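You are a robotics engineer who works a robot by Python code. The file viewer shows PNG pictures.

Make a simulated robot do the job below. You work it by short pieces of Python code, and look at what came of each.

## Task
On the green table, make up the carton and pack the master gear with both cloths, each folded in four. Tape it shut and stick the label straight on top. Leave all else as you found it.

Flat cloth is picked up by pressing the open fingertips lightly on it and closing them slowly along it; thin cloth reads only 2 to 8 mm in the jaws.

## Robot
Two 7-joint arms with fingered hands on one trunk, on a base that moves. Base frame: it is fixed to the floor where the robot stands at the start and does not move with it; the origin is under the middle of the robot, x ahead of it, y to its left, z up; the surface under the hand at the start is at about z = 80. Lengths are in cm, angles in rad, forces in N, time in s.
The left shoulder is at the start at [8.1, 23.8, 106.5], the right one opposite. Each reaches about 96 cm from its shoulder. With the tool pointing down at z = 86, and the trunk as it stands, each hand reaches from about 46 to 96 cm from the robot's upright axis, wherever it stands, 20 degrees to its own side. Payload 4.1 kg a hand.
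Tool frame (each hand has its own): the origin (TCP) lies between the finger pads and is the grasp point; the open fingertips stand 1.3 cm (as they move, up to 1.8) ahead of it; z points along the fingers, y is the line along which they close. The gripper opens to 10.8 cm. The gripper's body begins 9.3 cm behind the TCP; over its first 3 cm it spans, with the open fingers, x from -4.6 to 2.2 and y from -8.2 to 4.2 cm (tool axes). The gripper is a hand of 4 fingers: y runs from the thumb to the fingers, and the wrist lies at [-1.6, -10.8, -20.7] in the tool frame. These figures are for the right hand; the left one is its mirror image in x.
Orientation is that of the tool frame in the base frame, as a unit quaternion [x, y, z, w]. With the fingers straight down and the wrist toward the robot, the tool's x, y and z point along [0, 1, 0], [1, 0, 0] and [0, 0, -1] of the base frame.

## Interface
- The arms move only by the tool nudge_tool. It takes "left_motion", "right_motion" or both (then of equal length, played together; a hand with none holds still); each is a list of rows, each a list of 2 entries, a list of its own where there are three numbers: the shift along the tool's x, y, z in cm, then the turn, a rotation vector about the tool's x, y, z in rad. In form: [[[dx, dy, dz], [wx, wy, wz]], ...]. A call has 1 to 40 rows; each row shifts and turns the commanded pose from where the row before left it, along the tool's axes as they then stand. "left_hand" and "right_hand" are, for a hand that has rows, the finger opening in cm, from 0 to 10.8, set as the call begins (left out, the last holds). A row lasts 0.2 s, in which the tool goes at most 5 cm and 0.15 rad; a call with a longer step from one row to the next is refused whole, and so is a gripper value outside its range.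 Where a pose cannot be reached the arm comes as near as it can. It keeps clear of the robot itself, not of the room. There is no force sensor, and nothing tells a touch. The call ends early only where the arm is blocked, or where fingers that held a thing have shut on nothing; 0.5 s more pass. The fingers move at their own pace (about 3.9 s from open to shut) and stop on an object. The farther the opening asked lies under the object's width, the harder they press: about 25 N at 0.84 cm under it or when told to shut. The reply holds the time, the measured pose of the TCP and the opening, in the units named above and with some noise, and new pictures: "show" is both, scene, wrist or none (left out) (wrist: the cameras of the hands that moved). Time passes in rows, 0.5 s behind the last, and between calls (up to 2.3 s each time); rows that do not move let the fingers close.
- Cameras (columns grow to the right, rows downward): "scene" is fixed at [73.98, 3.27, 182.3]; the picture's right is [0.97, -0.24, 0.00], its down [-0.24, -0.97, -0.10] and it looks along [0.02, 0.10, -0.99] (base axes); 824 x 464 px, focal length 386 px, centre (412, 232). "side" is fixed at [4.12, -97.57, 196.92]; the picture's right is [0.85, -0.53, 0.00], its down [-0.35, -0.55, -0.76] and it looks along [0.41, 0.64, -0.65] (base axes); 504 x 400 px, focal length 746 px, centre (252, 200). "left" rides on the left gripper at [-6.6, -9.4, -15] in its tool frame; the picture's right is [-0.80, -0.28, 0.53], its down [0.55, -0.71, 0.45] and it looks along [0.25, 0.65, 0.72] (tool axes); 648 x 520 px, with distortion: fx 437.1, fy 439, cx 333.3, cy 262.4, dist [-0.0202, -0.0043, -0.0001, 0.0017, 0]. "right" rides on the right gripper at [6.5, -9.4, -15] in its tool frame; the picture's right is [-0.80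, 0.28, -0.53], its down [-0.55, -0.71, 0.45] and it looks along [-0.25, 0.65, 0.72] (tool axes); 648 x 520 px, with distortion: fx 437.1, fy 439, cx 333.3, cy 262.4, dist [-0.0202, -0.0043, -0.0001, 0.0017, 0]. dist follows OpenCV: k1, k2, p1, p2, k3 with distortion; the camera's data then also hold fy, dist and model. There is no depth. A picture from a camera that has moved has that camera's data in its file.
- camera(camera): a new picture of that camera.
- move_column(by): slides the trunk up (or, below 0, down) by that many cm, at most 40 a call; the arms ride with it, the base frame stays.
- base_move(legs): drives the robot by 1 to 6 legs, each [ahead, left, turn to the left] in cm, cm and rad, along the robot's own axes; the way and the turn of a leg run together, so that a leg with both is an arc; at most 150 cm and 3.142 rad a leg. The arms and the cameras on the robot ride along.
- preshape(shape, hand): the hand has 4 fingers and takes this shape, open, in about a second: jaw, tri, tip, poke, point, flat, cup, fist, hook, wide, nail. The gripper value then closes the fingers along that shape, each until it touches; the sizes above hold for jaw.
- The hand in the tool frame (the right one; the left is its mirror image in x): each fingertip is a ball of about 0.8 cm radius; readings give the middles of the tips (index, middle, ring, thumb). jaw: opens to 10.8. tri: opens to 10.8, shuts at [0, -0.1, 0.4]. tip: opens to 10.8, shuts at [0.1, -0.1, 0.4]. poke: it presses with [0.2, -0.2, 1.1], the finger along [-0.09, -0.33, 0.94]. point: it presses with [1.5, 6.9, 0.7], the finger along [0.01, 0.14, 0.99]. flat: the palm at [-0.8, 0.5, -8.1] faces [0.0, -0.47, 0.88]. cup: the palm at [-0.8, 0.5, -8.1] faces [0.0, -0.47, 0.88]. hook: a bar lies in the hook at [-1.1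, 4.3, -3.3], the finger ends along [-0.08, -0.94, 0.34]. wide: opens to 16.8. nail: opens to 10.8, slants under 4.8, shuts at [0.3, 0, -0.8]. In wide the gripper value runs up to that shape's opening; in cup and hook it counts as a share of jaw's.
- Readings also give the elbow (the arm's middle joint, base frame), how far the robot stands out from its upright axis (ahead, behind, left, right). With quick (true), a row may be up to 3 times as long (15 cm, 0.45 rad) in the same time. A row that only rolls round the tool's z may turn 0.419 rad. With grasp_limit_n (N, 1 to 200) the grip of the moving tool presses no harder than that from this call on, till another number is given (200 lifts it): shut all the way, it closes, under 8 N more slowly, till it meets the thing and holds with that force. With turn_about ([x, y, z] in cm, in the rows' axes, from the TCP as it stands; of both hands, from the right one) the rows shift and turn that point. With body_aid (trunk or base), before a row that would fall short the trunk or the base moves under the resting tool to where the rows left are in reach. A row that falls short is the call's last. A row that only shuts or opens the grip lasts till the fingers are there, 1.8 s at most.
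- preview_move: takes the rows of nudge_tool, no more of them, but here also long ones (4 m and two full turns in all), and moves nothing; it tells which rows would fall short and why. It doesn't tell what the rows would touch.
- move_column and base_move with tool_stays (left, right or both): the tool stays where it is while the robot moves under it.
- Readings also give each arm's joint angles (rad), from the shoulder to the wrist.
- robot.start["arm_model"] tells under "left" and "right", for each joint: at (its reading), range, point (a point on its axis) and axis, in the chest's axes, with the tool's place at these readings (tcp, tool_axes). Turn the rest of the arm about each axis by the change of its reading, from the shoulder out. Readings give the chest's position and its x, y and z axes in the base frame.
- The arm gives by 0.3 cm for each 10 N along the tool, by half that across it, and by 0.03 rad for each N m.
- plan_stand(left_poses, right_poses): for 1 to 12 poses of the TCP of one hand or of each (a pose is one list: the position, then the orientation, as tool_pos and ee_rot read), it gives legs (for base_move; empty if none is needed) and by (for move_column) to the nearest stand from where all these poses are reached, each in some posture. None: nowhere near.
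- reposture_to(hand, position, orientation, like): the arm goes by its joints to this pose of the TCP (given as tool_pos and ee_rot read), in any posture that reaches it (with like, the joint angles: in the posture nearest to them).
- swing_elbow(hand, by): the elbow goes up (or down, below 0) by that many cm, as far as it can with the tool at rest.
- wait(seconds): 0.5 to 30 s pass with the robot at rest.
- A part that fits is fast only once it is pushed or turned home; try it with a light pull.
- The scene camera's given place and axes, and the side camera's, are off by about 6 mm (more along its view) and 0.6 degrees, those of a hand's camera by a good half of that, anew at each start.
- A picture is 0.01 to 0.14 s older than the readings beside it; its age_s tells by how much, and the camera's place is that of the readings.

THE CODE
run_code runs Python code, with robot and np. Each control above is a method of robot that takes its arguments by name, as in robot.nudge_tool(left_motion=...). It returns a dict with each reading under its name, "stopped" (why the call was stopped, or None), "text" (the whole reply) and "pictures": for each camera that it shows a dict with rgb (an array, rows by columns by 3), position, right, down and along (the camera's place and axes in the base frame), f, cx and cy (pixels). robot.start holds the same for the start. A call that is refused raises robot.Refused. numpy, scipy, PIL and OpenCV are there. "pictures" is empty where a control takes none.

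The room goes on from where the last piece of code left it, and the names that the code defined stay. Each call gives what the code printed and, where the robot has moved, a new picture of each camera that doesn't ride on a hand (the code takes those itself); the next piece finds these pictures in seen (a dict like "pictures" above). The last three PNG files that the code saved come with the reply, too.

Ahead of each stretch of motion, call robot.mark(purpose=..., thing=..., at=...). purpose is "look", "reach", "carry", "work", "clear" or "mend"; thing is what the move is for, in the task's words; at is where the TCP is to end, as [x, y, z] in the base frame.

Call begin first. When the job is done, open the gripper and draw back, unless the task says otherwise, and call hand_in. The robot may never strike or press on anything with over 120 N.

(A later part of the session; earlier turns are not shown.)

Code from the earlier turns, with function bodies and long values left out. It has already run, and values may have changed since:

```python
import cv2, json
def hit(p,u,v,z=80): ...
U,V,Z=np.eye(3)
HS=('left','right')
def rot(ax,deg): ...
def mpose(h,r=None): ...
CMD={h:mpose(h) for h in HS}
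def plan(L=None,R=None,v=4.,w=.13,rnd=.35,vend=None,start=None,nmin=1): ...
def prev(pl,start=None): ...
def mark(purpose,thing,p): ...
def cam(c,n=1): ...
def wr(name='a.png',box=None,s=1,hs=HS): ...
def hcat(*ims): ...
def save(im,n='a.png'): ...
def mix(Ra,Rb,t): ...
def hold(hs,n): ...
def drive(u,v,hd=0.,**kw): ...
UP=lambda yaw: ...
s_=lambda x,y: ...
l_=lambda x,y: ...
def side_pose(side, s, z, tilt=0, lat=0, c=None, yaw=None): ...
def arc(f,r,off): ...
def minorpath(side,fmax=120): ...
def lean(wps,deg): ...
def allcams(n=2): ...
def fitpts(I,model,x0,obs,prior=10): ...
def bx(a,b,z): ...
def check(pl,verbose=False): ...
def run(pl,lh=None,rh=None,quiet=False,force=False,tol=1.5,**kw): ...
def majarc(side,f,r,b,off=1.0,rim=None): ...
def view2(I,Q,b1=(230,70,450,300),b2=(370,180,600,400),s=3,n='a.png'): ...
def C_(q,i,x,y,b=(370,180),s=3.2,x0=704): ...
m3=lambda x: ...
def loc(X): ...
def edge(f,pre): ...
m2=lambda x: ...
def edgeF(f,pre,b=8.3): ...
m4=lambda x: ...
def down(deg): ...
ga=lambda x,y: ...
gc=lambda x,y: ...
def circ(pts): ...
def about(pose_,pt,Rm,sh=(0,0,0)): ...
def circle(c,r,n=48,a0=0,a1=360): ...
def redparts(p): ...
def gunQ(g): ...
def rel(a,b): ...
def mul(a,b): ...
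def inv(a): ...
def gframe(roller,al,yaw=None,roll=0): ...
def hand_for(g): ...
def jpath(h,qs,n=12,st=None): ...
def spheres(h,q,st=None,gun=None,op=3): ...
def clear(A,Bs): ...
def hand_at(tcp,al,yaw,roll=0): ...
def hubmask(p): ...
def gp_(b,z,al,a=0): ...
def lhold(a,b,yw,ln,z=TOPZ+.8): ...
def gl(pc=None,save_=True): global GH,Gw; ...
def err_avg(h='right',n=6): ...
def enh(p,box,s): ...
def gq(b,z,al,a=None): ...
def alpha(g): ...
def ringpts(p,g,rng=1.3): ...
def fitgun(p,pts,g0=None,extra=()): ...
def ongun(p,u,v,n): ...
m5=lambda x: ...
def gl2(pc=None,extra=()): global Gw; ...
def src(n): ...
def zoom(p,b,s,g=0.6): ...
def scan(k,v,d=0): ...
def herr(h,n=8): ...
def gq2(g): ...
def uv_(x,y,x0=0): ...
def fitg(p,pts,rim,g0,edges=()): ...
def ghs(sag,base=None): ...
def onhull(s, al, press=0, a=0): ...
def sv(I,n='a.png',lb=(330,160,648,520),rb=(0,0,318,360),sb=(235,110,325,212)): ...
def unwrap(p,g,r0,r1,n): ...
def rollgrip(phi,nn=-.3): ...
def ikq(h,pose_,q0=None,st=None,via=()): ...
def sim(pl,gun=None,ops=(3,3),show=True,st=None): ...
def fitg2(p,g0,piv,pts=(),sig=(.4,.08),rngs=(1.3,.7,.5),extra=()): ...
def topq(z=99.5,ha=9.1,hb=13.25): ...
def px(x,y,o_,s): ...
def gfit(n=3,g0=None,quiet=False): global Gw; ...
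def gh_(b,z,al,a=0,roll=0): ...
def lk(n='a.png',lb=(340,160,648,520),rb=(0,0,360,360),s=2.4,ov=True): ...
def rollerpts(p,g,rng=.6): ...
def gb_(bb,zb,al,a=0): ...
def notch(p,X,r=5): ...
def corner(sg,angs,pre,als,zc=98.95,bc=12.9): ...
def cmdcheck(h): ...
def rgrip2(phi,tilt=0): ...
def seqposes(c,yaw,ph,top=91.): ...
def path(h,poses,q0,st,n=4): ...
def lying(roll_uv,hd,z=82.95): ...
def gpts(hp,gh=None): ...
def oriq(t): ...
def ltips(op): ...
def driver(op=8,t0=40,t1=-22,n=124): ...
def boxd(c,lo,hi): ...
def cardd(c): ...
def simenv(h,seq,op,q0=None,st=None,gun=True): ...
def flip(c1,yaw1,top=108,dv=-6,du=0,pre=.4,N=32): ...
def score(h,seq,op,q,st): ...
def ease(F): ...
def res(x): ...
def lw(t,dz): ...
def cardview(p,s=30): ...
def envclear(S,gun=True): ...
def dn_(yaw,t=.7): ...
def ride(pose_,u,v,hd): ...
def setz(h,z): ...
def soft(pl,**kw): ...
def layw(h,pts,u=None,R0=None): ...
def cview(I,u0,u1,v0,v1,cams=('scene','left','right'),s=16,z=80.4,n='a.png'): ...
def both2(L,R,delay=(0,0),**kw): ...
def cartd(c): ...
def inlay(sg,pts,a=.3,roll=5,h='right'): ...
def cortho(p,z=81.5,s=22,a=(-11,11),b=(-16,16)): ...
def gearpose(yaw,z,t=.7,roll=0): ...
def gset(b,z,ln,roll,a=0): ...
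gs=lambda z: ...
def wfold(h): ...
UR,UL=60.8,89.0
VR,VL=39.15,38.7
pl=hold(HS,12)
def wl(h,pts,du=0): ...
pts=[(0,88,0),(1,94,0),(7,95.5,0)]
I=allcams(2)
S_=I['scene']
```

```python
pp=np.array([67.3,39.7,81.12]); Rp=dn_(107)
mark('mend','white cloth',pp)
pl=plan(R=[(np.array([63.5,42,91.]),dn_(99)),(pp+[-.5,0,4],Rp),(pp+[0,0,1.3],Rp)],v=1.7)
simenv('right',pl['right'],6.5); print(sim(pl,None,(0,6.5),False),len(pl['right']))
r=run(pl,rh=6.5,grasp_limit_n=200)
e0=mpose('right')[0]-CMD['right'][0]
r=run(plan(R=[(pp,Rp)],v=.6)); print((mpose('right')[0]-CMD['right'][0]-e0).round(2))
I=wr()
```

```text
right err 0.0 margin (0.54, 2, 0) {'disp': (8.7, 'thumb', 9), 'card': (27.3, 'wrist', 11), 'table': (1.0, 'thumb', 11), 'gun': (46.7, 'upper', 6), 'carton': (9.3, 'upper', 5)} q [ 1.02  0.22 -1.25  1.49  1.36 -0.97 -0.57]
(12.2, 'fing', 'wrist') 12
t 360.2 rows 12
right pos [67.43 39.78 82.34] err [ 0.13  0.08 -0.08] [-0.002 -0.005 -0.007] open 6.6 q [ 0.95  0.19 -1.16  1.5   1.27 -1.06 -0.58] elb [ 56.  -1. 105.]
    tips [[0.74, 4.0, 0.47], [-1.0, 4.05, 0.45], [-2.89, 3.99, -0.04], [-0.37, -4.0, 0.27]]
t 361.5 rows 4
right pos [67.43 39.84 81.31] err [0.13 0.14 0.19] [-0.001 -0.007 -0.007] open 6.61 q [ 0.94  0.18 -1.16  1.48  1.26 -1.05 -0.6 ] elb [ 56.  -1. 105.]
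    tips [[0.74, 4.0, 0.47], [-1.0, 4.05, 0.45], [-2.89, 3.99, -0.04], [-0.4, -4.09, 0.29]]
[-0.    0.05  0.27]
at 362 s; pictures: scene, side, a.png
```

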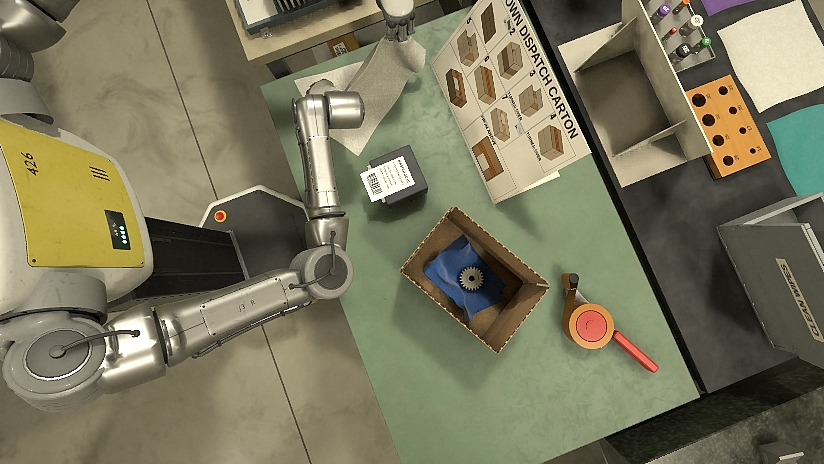

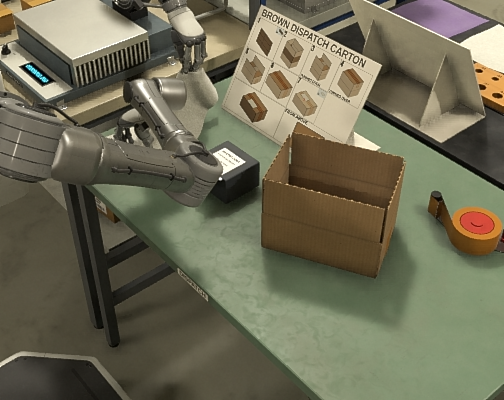

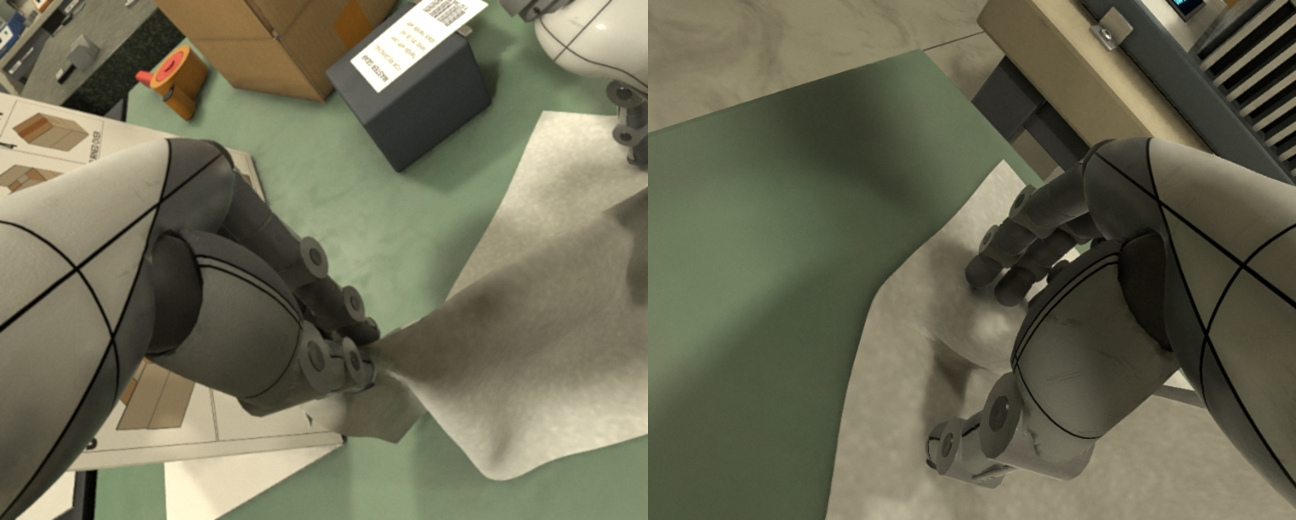

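```python
r=soft(hold(['right'],14),rh=0,grasp_limit_n=12)
J=cam('right',1)
r=run(plan(R=[(pp+[.3,.2,5],Rp)],v=1.2))
I=allcams(1); save(hcat(J['rgb'],I['right']['rgb'],I['left']['rgb']))
```

```text
t 367.8 rows 14
right pos [67.42 39.84 81.4 ] err [0.12 0.14 0.28] [-0.001 -0.007 -0.007] open 0.0 q [ 0.94  0.18 -1.16  1.48  1.26 -1.05 -0.59] elb [ 56.  -1. 105.]
    tips [[0.9, 0.29, 0.57], [-0.91, 0.14, 0.54], [-2.71, -0.02, -0.01], [0.0, -1.03, 0.4]]
t 369.5 rows 6
right pos [67.75 39.96 86.06] err [ 0.15  0.06 -0.06] [-0.002 -0.005 -0.007] open 0.0 q [ 0.99  0.21 -1.12  1.56  1.29 -1.11 -0.52] elb [ 57.  -1. 107.]
    tips [[0.9, 0.29, 0.57], [-0.85, 0.2, 0.51], [-2.71, -0.02, -0.01], [0.18, -1.12, 0.37]]
at 370 s; pictures: scene, side, a.png
```

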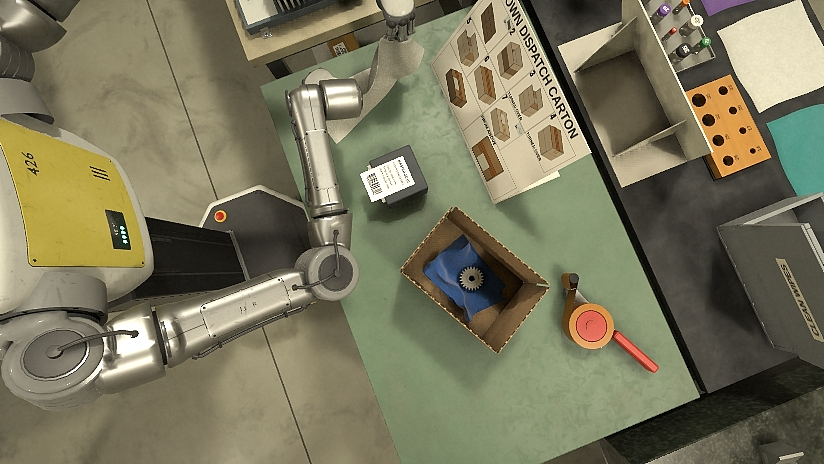

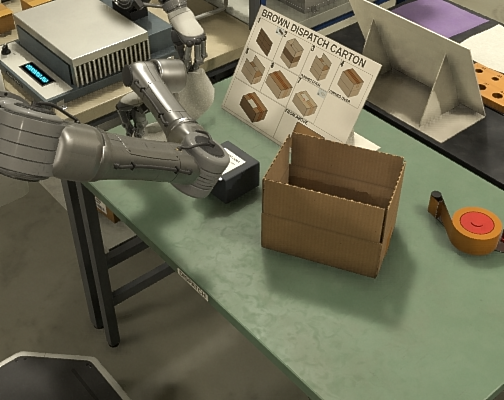

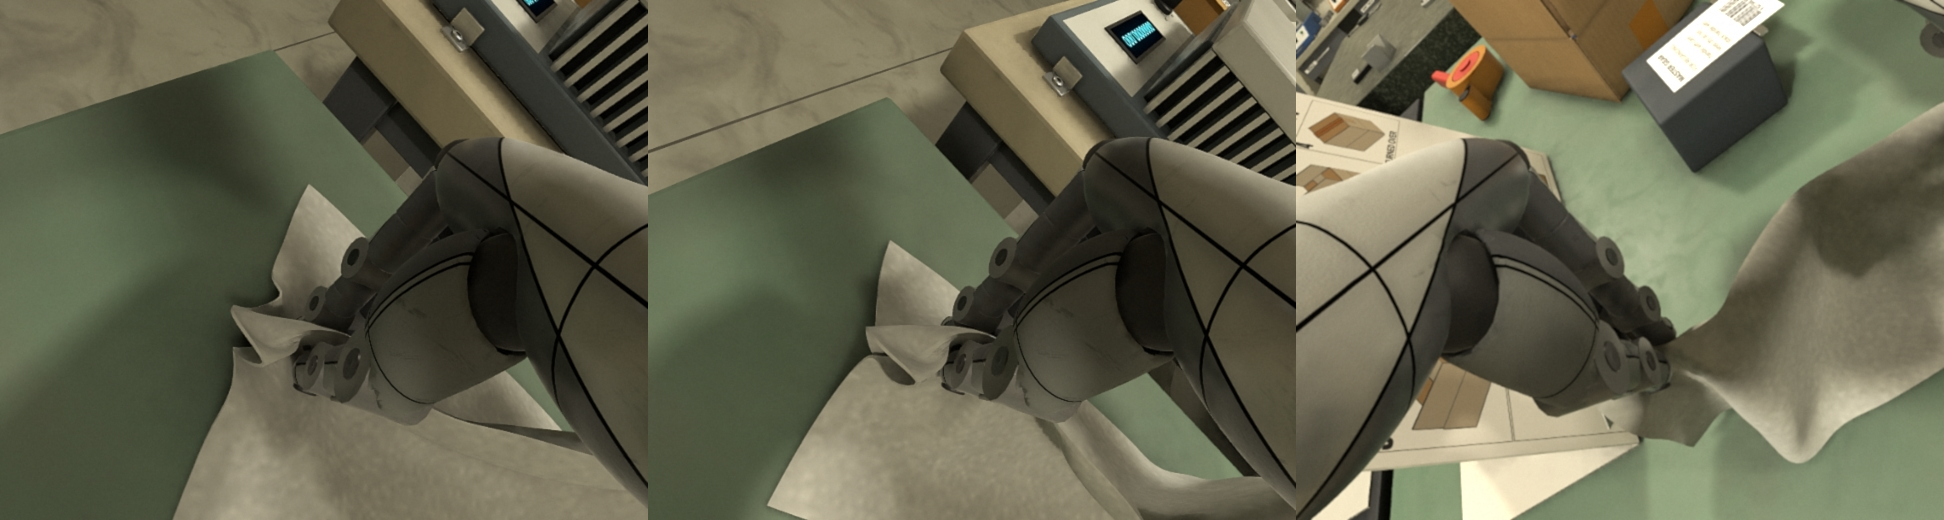

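```python
mark('work','white cloth',np.array([62.2,34.2,83]))
UR=62.2
r=run(plan(R=[(np.array([65.5,42,91.5]),dn_(99)),(np.array([UR,46.1,94.8]),dn_(90))],v=1.9))
I=allcams(1); save(hcat(I['left']['rgb'],I['right']['rgb']),'a.png'); save(hcat(zoom(I['scene'],(260,20,460,200),4,1),zoom(I['side'],(80,40,280,220),4,1)),'b.png')
```

```text
t 372.2 rows 9
right pos [62.29 46.24 94.77] err [ 0.09  0.14 -0.03] [ 0.002 -0.001 -0.002] open 0.0 q [ 1.02  0.12 -1.12  1.78  0.96 -1.21  0.1 ] elb [ 57.   2. 107.]
    tips [[0.9, 0.29, 0.57], [-0.85, 0.2, 0.51], [-2.71, -0.02, -0.01], [0.18, -1.12, 0.37]]
at 373 s; pictures: scene, side, a.png, b.png
```

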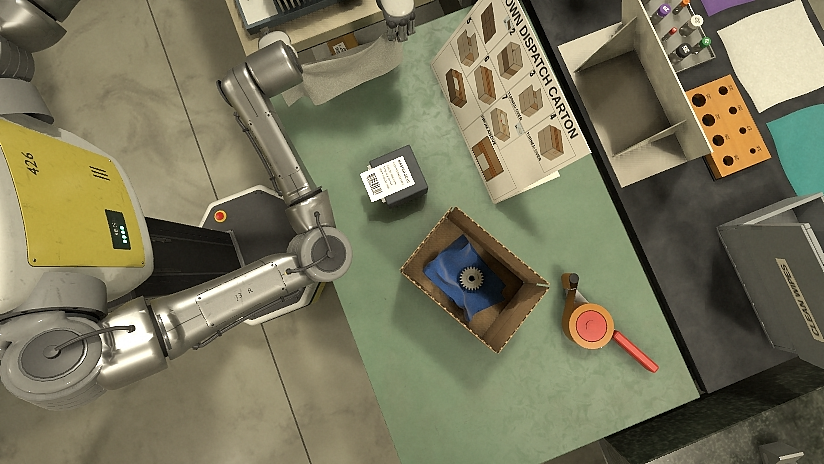

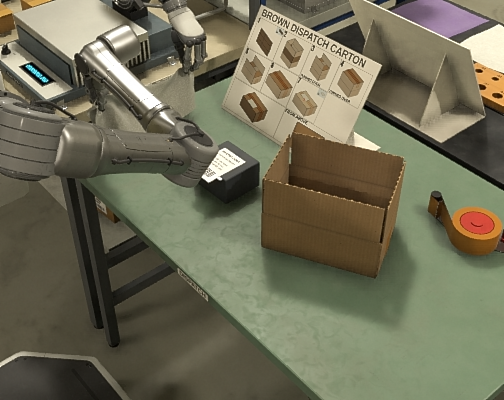

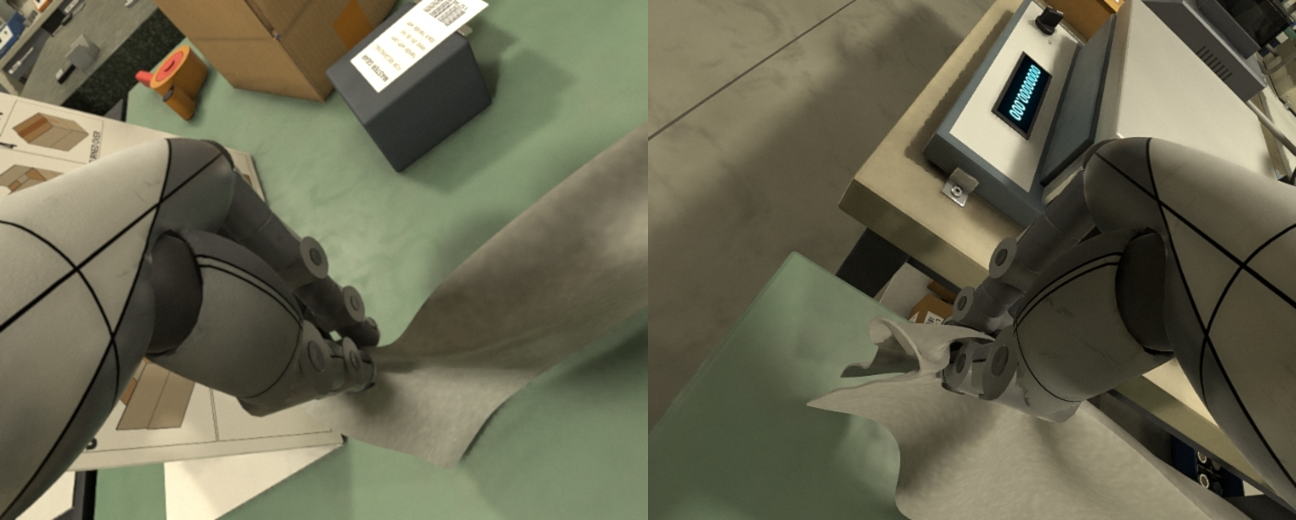

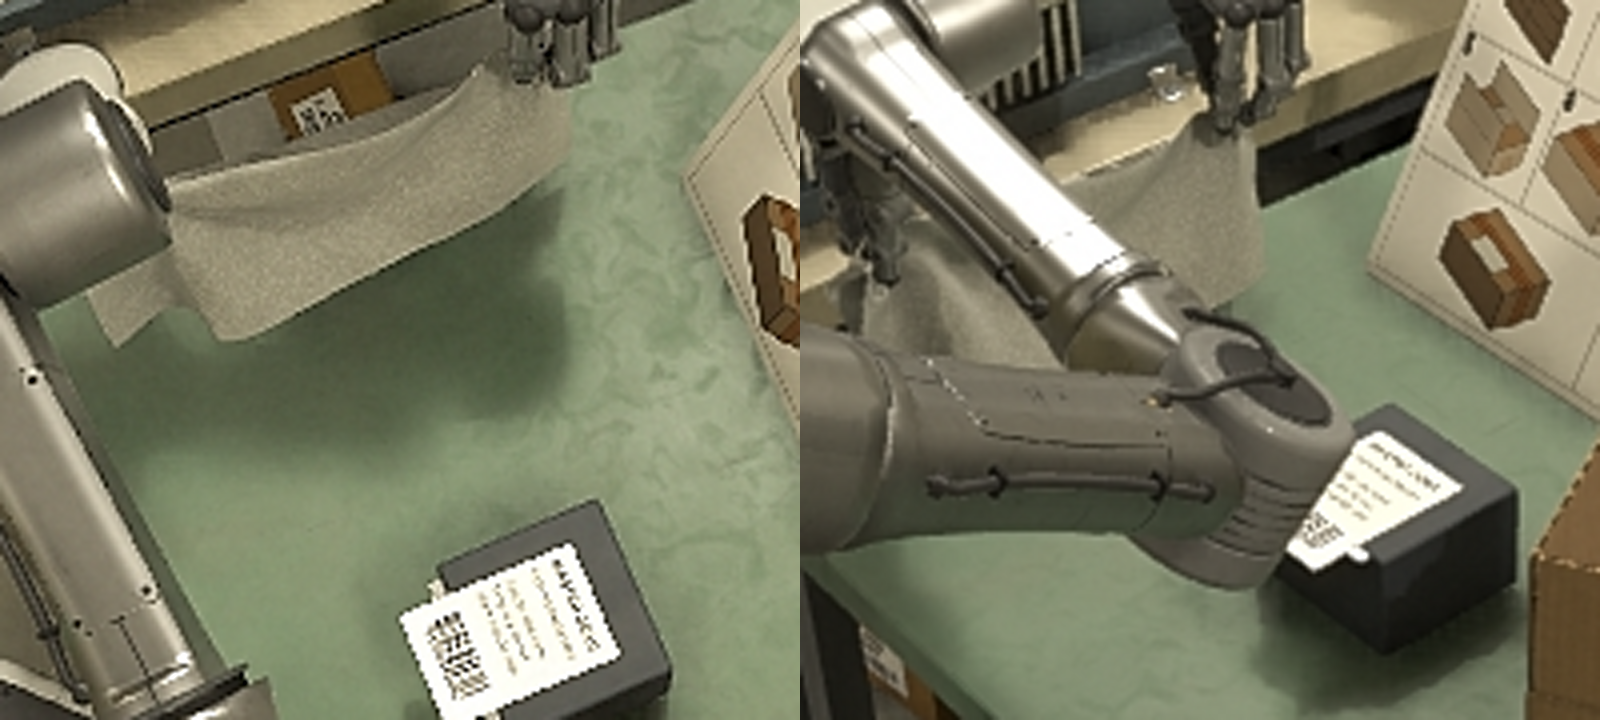

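```python
UR,UL=62.2,89.1
def wl2(h,pts):
    u,v0,R0=(UR,VR,dn_(90)) if h=='right' else (UL,VL,dn_(-90))
    return [(np.array([u+(-du if h=='right' else 0),v0+dv,z-(.4 if h=='right' else 0)]),rot(U,ln)@R0) for dv,z,ln,du in pts]
pts=[(9,94.8,0,.5),(9,92.8,0,.6),(4.5,90.3,5,.6),(-.5,87.3,11,.7),(-5,84.5,17,.7),(-8.3,83,20,.7)]
pl=plan(L=wl2('left',pts),R=wl2('right',pts),v=1.9)
for h in HS: simenv(h,pl[h],0)
r=run(pl)
I=allcams(2); save(hcat(I['left']['rgb'],I['right']['rgb']),'a.png'); cview(I,52,98,22,58,cams=('scene','left','right'),s=16,z=80.6,n='b.png')
```

```text
left err 0.0 margin (0.69, 5, 0) {'disp': (2.9, 'fing', 14), 'card': (6.0, 'fing', 14), 'table': (1.4, 'fing', 14), 'gun': (46.4, 'hand', 14), 'carton': (20.3, 'hand', 14)} q [ 1.2   0.37 -1.23  0.92  1.54 -1.16 -0.88]
right err 0.0 margin (0.49, 2, 1) {'disp': (4.5, 'hand', 14), 'card': (32.6, 'wrist', 14), 'table': (0.9, 'thumb', 14), 'gun': (46.7, 'upper', 6), 'carton': (9.3, 'fore', 14)} q [ 0.68  0.58 -1.23  1.96  1.08 -0.58 -0.3 ]
t 378.1 rows 15
left pos [88.96 30.35 82.81] err [-0.14 -0.05 -0.19] [-0.002  0.004  0.001] open 0.0 q [ 1.36  0.4  -1.61  0.95  1.9  -0.96 -0.9 ] elb [ 63.  49. 120.]
    tips [[-1.03, 0.29, 0.39], [0.99, 0.4, 0.43], [2.6, 0.05, -0.05], [-0.12, -1.03, 0.39]]
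right pos [61.66 30.94 82.47] err [ 0.16  0.09 -0.13] [-0.003 -0.003 -0.004] open 0.0 q [ 0.61  0.54 -1.13  1.96  1.07 -0.68 -0.36] elb [ 47. -17. 100.]
    tips [[0.9, 0.29, 0.57], [-0.85, 0.2, 0.51], [-2.71, -0.02, -0.01], [0.18, -1.12, 0.37]]
at 378 s; pictures: scene, side, a.png, b.png
```

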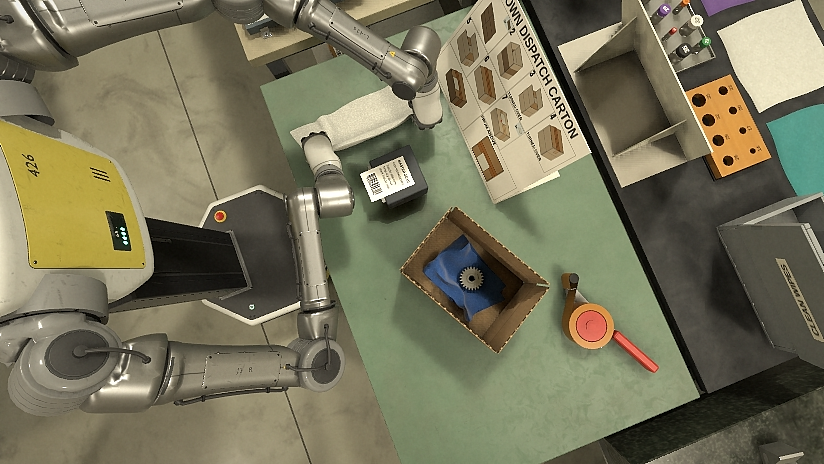

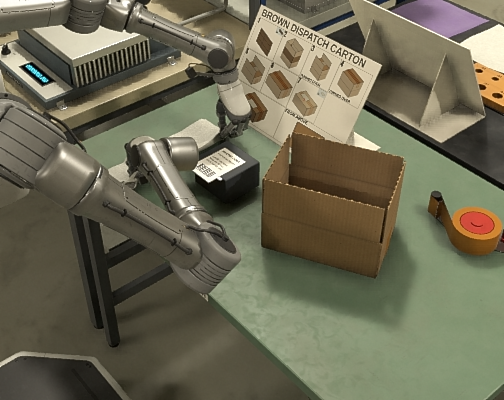

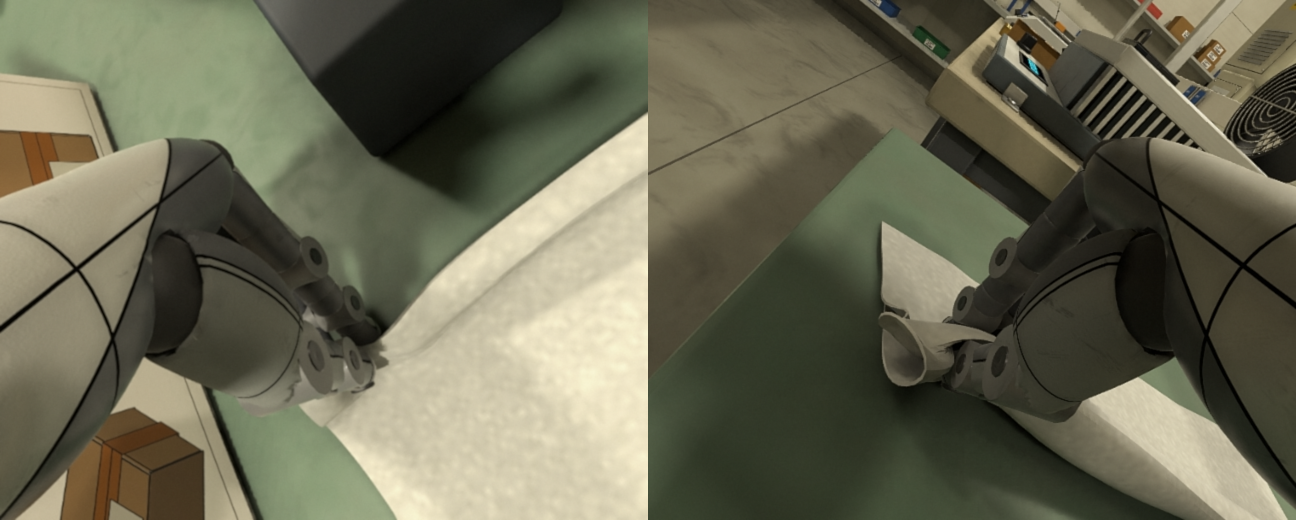

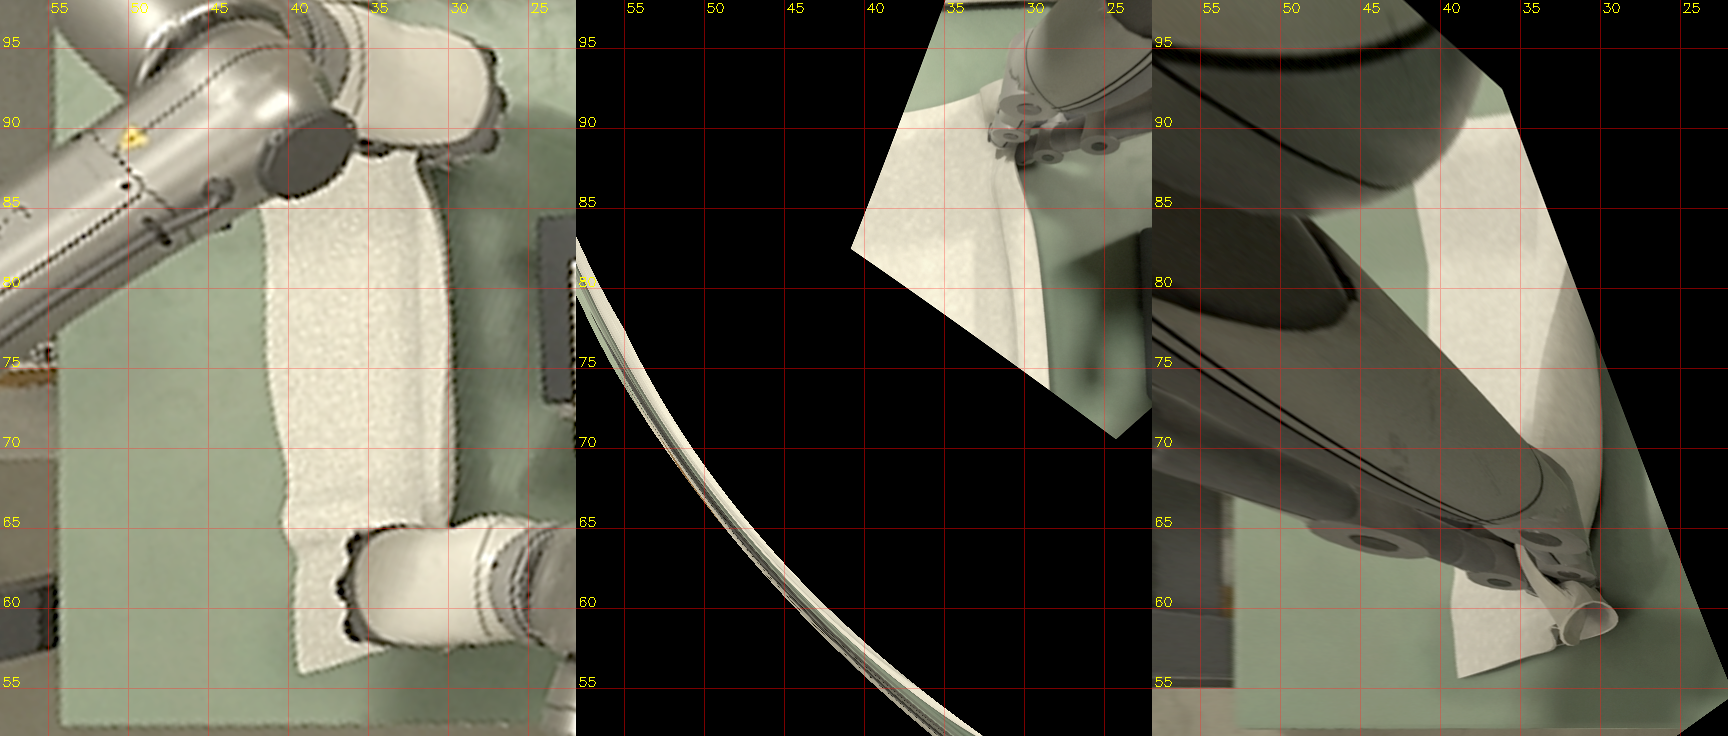

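```python
def sh(h,d): return (CMD[h][0]+np.array(d),CMD[h][1])
mark('clear','white cloth',CMD['left'][0]+[0,-3,10])
pl=plan(L=[sh('left',[0,-1.8,.2])],R=[sh('right',[0,-1.8,.3])],nmin=8)
r=run(pl,lh=4.5,rh=4.5,grasp_limit_n=200)
pl=plan(L=[sh('left',[.3,-2.2,2]),sh('left',[.3,-2.2,9])],R=[sh('right',[-.3,-2.4,2]),sh('right',[-.3,-2.4,9])],v=2.2)
for h in HS: simenv(h,pl[h],4.5)
r=run(pl)
I=allcams(2); save(hcat(I['left']['rgb'],I['right']['rgb']),'a.png'); cview(I,52,98,22,58,cams=('scene','left','right'),s=16,z=80.6,n='b.png')
```

```text
t 380.4 rows 8
left pos [88.99 28.6  83.  ] err [-0.11 -0.   -0.2 ] [-0.002  0.004  0.001] open 4.38 q [ 1.38  0.37 -1.64  0.92  1.93 -0.96 -0.89] elb [ 63.  47. 121.]
    tips [[-0.86, 3.0, 0.57], [1.0, 3.05, 0.54], [2.7, 3.01, -0.03], [0.28, -3.14, 0.28]]
right pos [61.58 29.06 82.77] err [ 0.08  0.01 -0.13] [-0.001 -0.003 -0.004] open 4.34 q [ 0.6   0.59 -1.12  2.    1.1  -0.67 -0.37] elb [ 47. -19. 100.]
    tips [[0.94, 3.03, 0.5], [-1.03, 3.02, 0.4], [-2.75, 3.0, 0.03], [-0.29, -3.05, 0.3]]
left err 0.0 margin (0.74, 2, 1) {'disp': (2.1, 'fing', 0), 'card': (6.0, 'fing', 0), 'table': (1.5, 'fing', 0), 'gun': (42.8, 'fing', 2), 'carton': (16.4, 'hand', 2)} q [ 1.39  0.42 -1.36  1.04  1.72 -1.17 -0.75]
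right err 0.0 margin (0.33, 4, 6) {'disp': (4.6, 'hand', 0), 'card': (33.1, 'wrist', 0), 'table': (1.1, 'thumb', 0), 'gun': (44.9, 'wrist', 1), 'carton': (8.6, 'fore', 1)} q [ 0.67  0.7  -1.03  2.19  1.15 -0.78 -0.24]
t 382.7 rows 7
left pos [89.3  26.44 92.  ] err [-0.1   0.04 -0.2 ] [-0.002  0.004  0.001] open 4.38 q [ 1.51  0.44 -1.62  1.05  1.96 -1.02 -0.78] elb [ 63.  48. 127.]
    tips [[-0.86, 3.0, 0.57], [1.0, 3.05, 0.54], [2.7, 3.01, -0.03], [0.28, -3.14, 0.28]]
right pos [61.29 26.67 91.8 ] err [ 0.09  0.02 -0.1 ] [-0.001 -0.003 -0.004] open 4.34 q [ 0.67  0.7  -1.04  2.2   1.13 -0.77 -0.22] elb [ 48. -22. 104.]
    tips [[0.94, 3.03, 0.5], [-1.03, 3.02, 0.4], [-2.75, 3.0, 0.03], [-0.29, -3.05, 0.3]]
at 383 s; pictures: scene, side, a.png, b.png
```

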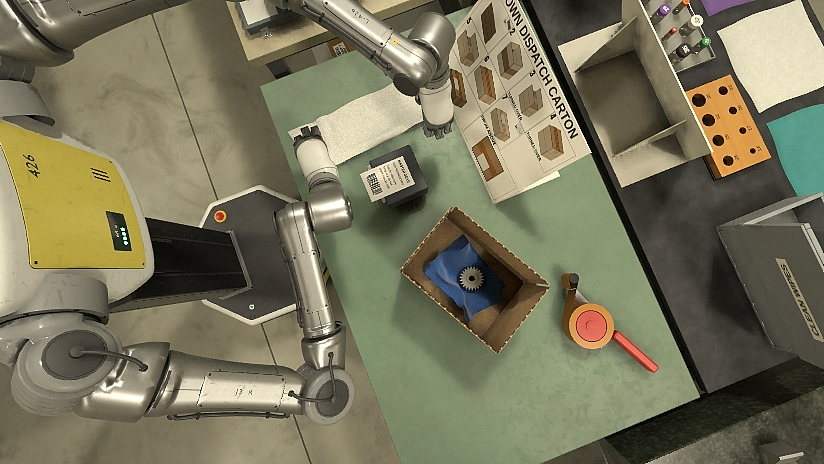

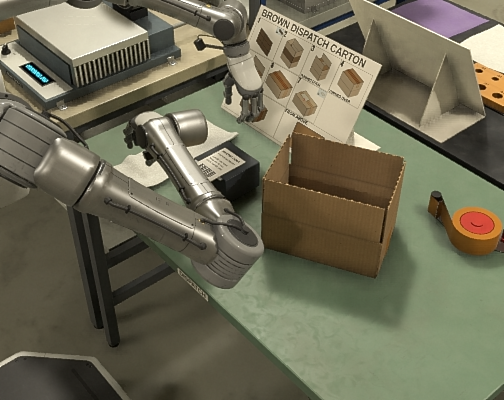

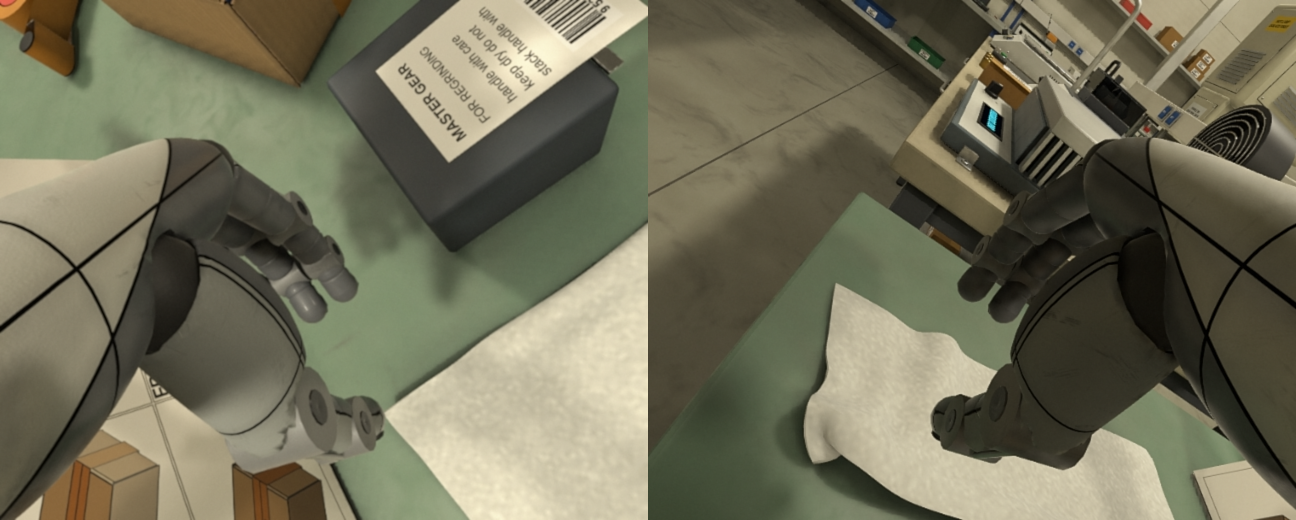

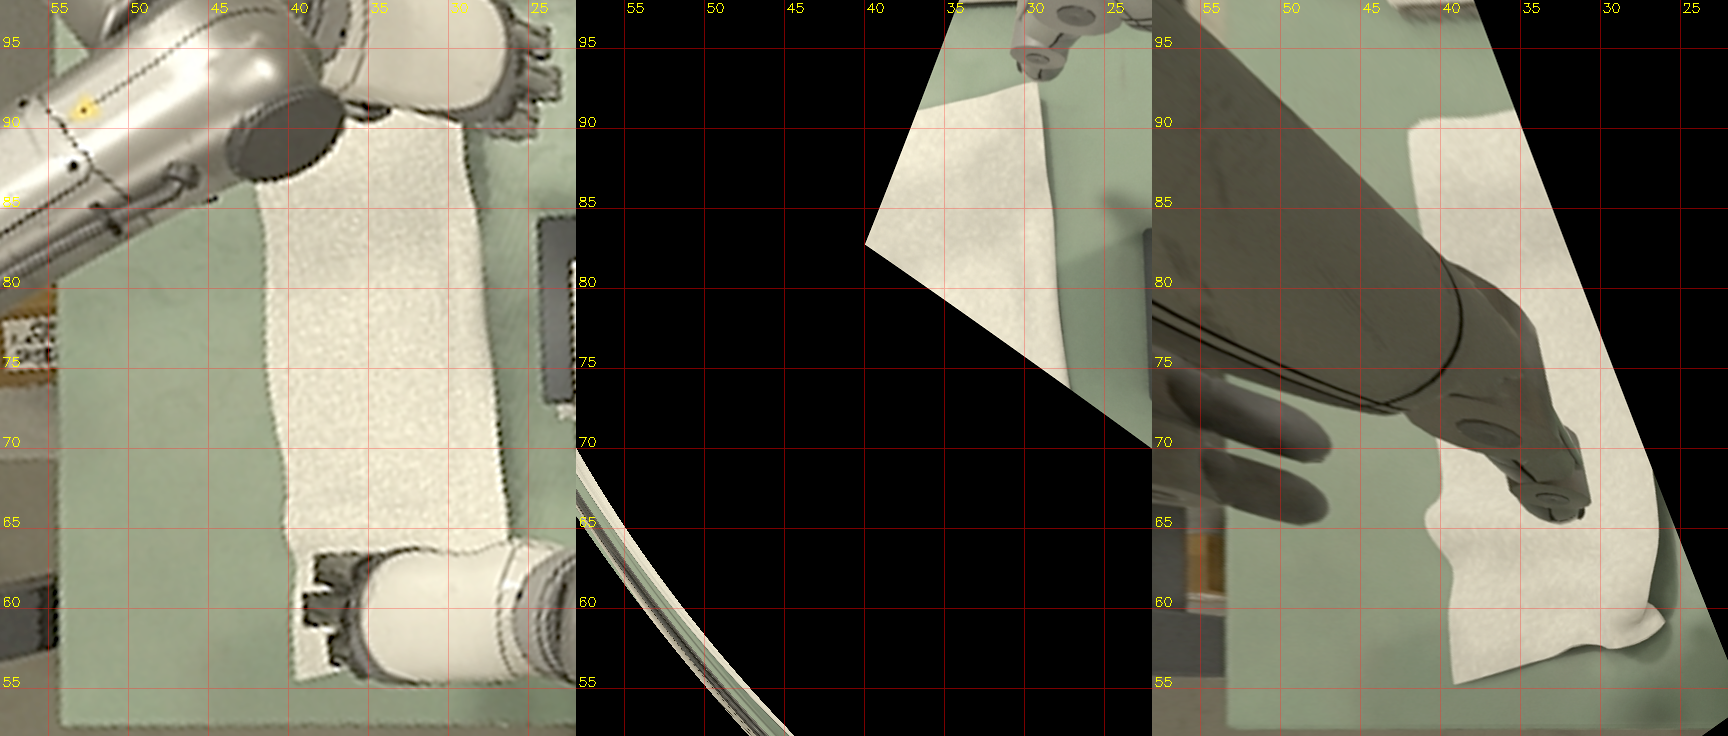

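```python
I=allcams(4)
def enh(p,b,s,lo=60,hi=255):
    im=p['rgb'][b[1]:b[3],b[0]:b[2]].astype(float); im=cv2.resize(im,None,fx=s,fy=s,interpolation=cv2.INTER_CUBIC)
    return (np.clip((im-lo)/(hi-lo),0,1)*255).astype('uint8')
save(enh(I['right'],(130,260,560,520),4,30,230),'a.png')
save(hcat(enh(I['scene'],(280,70,440,180),7,100,255),enh(I['left'],(370,210,648,520),2.5,100,255)),'b.png')
save(enh(I['side'],(100,100,260,200),8,60,255),'c.png')
```

```text
at 383 s; pictures: a.png, b.png, c.png
```

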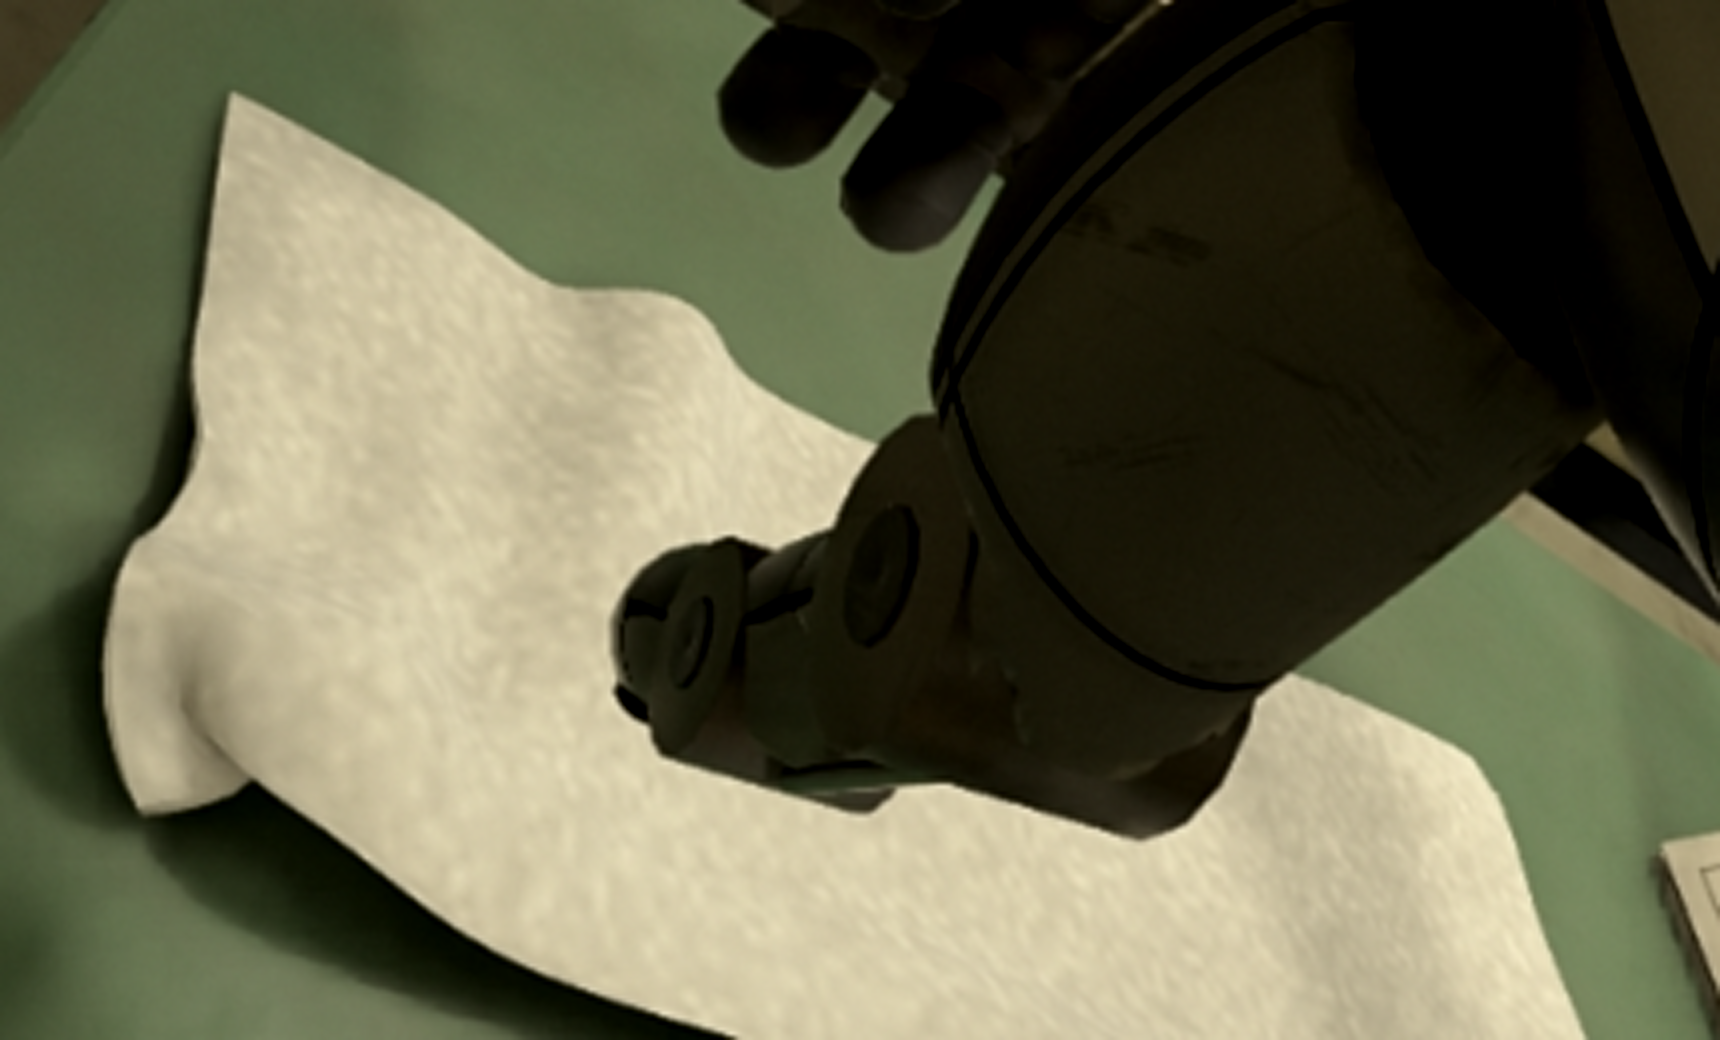

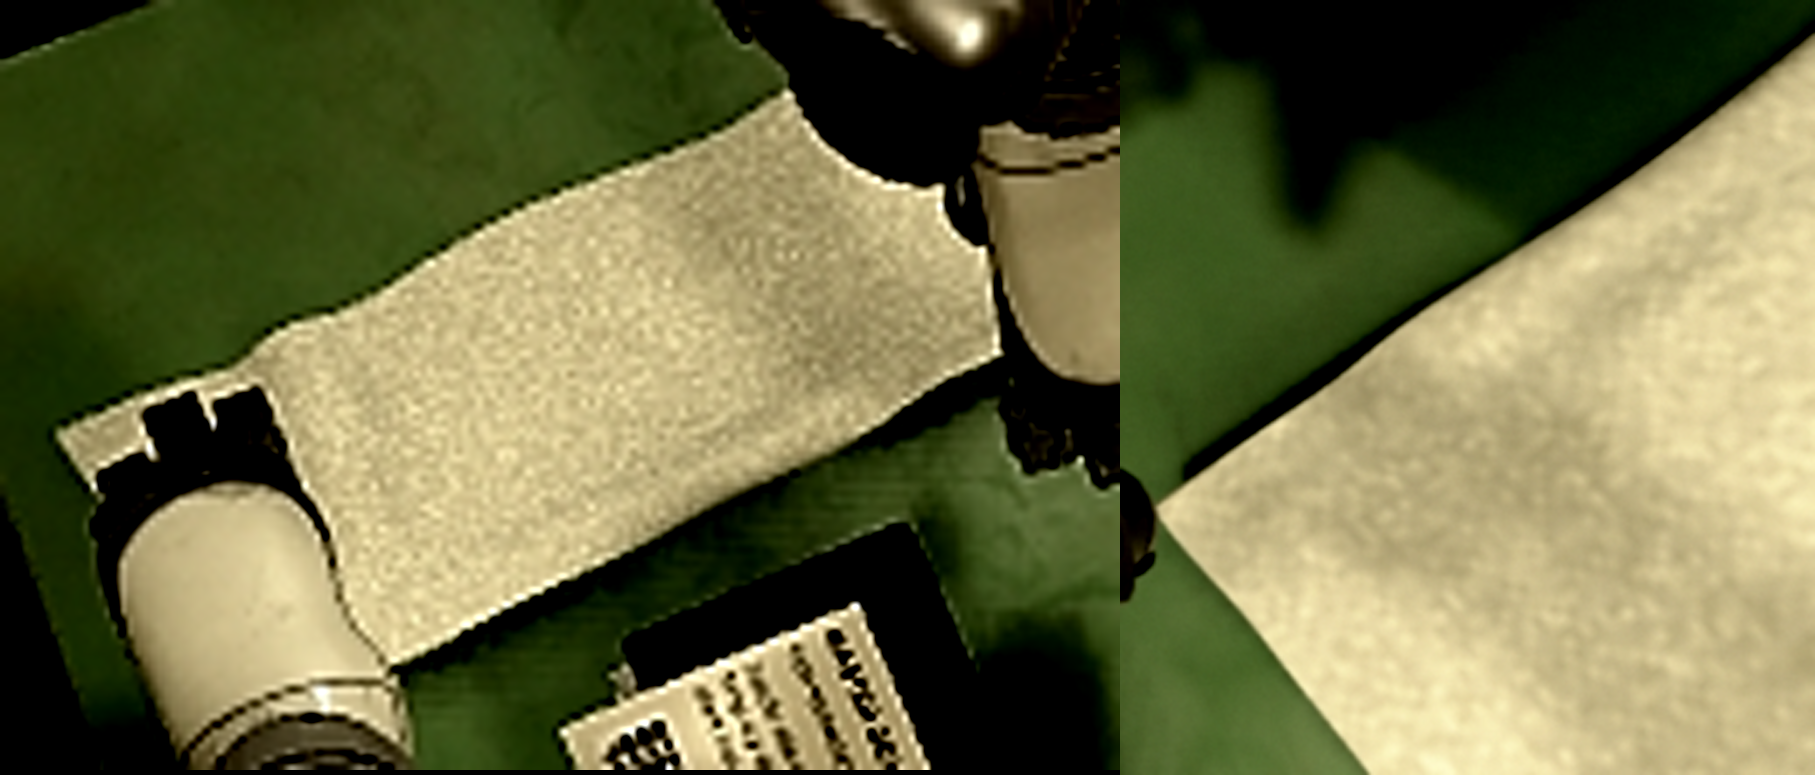

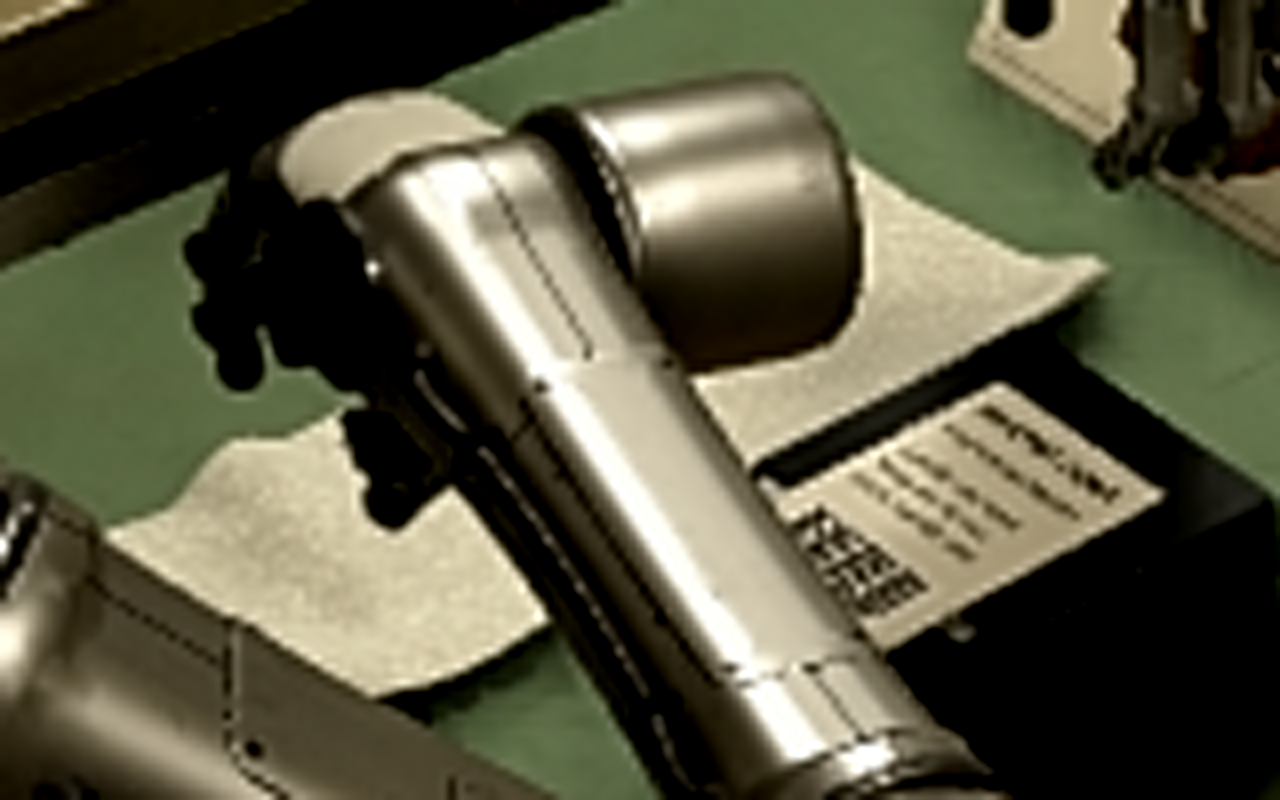

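```python
pp=np.array([74.0,33.9,81.3]); Rp=dn_(4)
WLp=[(np.array([83,32,93.]),mix(CMD['left'][1],Rp,.5)),(pp+[0,0,6],Rp),(pp+[0,0,1.7],Rp)]
WRp=[(np.array([62,17,101.]),mix(CMD['right'][1],dn_(90),.5)),(np.array([66,3,110.]),dn_(92))]
pl=both2(WLp,WRp,v=3.4,w=.14)
for h in HS: simenv(h,pl[h],6.5)
print(sim(pl,None,(6.5,4.5),True))
print(prev(pl)[:200])
```

```text
left err 0.0 margin (0.44, 4, 12) {'disp': (3.4, 'fing', 1), 'card': (10.1, 'fing', 0), 'table': (1.5, 'thumb', 14), 'gun': (43.1, 'fing', 0), 'carton': (16.4, 'fing', 0)} q [ 0.85  0.77 -1.45  2.    0.26 -1.35  1.69]
right err 0.0 margin (0.16, 4, 4) {'disp': (8.0, 'thumb', 0), 'card': (36.2, 'fing', 0), 'table': (10.4, 'thumb', 0), 'gun': (46.5, 'thumb', 10), 'carton': (10.0, 'fore', 0)} q [ 0.98  1.26 -0.71  2.22  1.94 -1.19 -0.48]
[(16.0, 'cam', 'hand'), (14.4, 'cam', 'hand'), (13.3, 'cam', 'hand'), (12.3, 'cam', 'fing'), (11.7, 'cam', 'fing'), (12.0, 'cam', 'fing'), (12.9, 'cam', 'fing'), (14.3, 'cam', 'fing'), (15.9, 'cam', 'fing'), (17.2, 'cam', 'fing'), (18.0, 'cam', 'fing'), (17.8, 'cam', 'fing'), (18.1, 'cam', 'fing'), (18.9, 'cam', 'fing'), (19.5, 'cam', 'fing')]
(11.7, 'cam', 'fing')
every row is in reach
left fingertips at the last pose, as now bent (base frame): [[71.9, 43.0, 82.4], [71.5, 44.9, 82.4], [71.2, 46.6, 82.9], [65.7, 43.0, 82.5]]
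right fingertips at the last pose, as
at 383 s; pictures: scene, side
```

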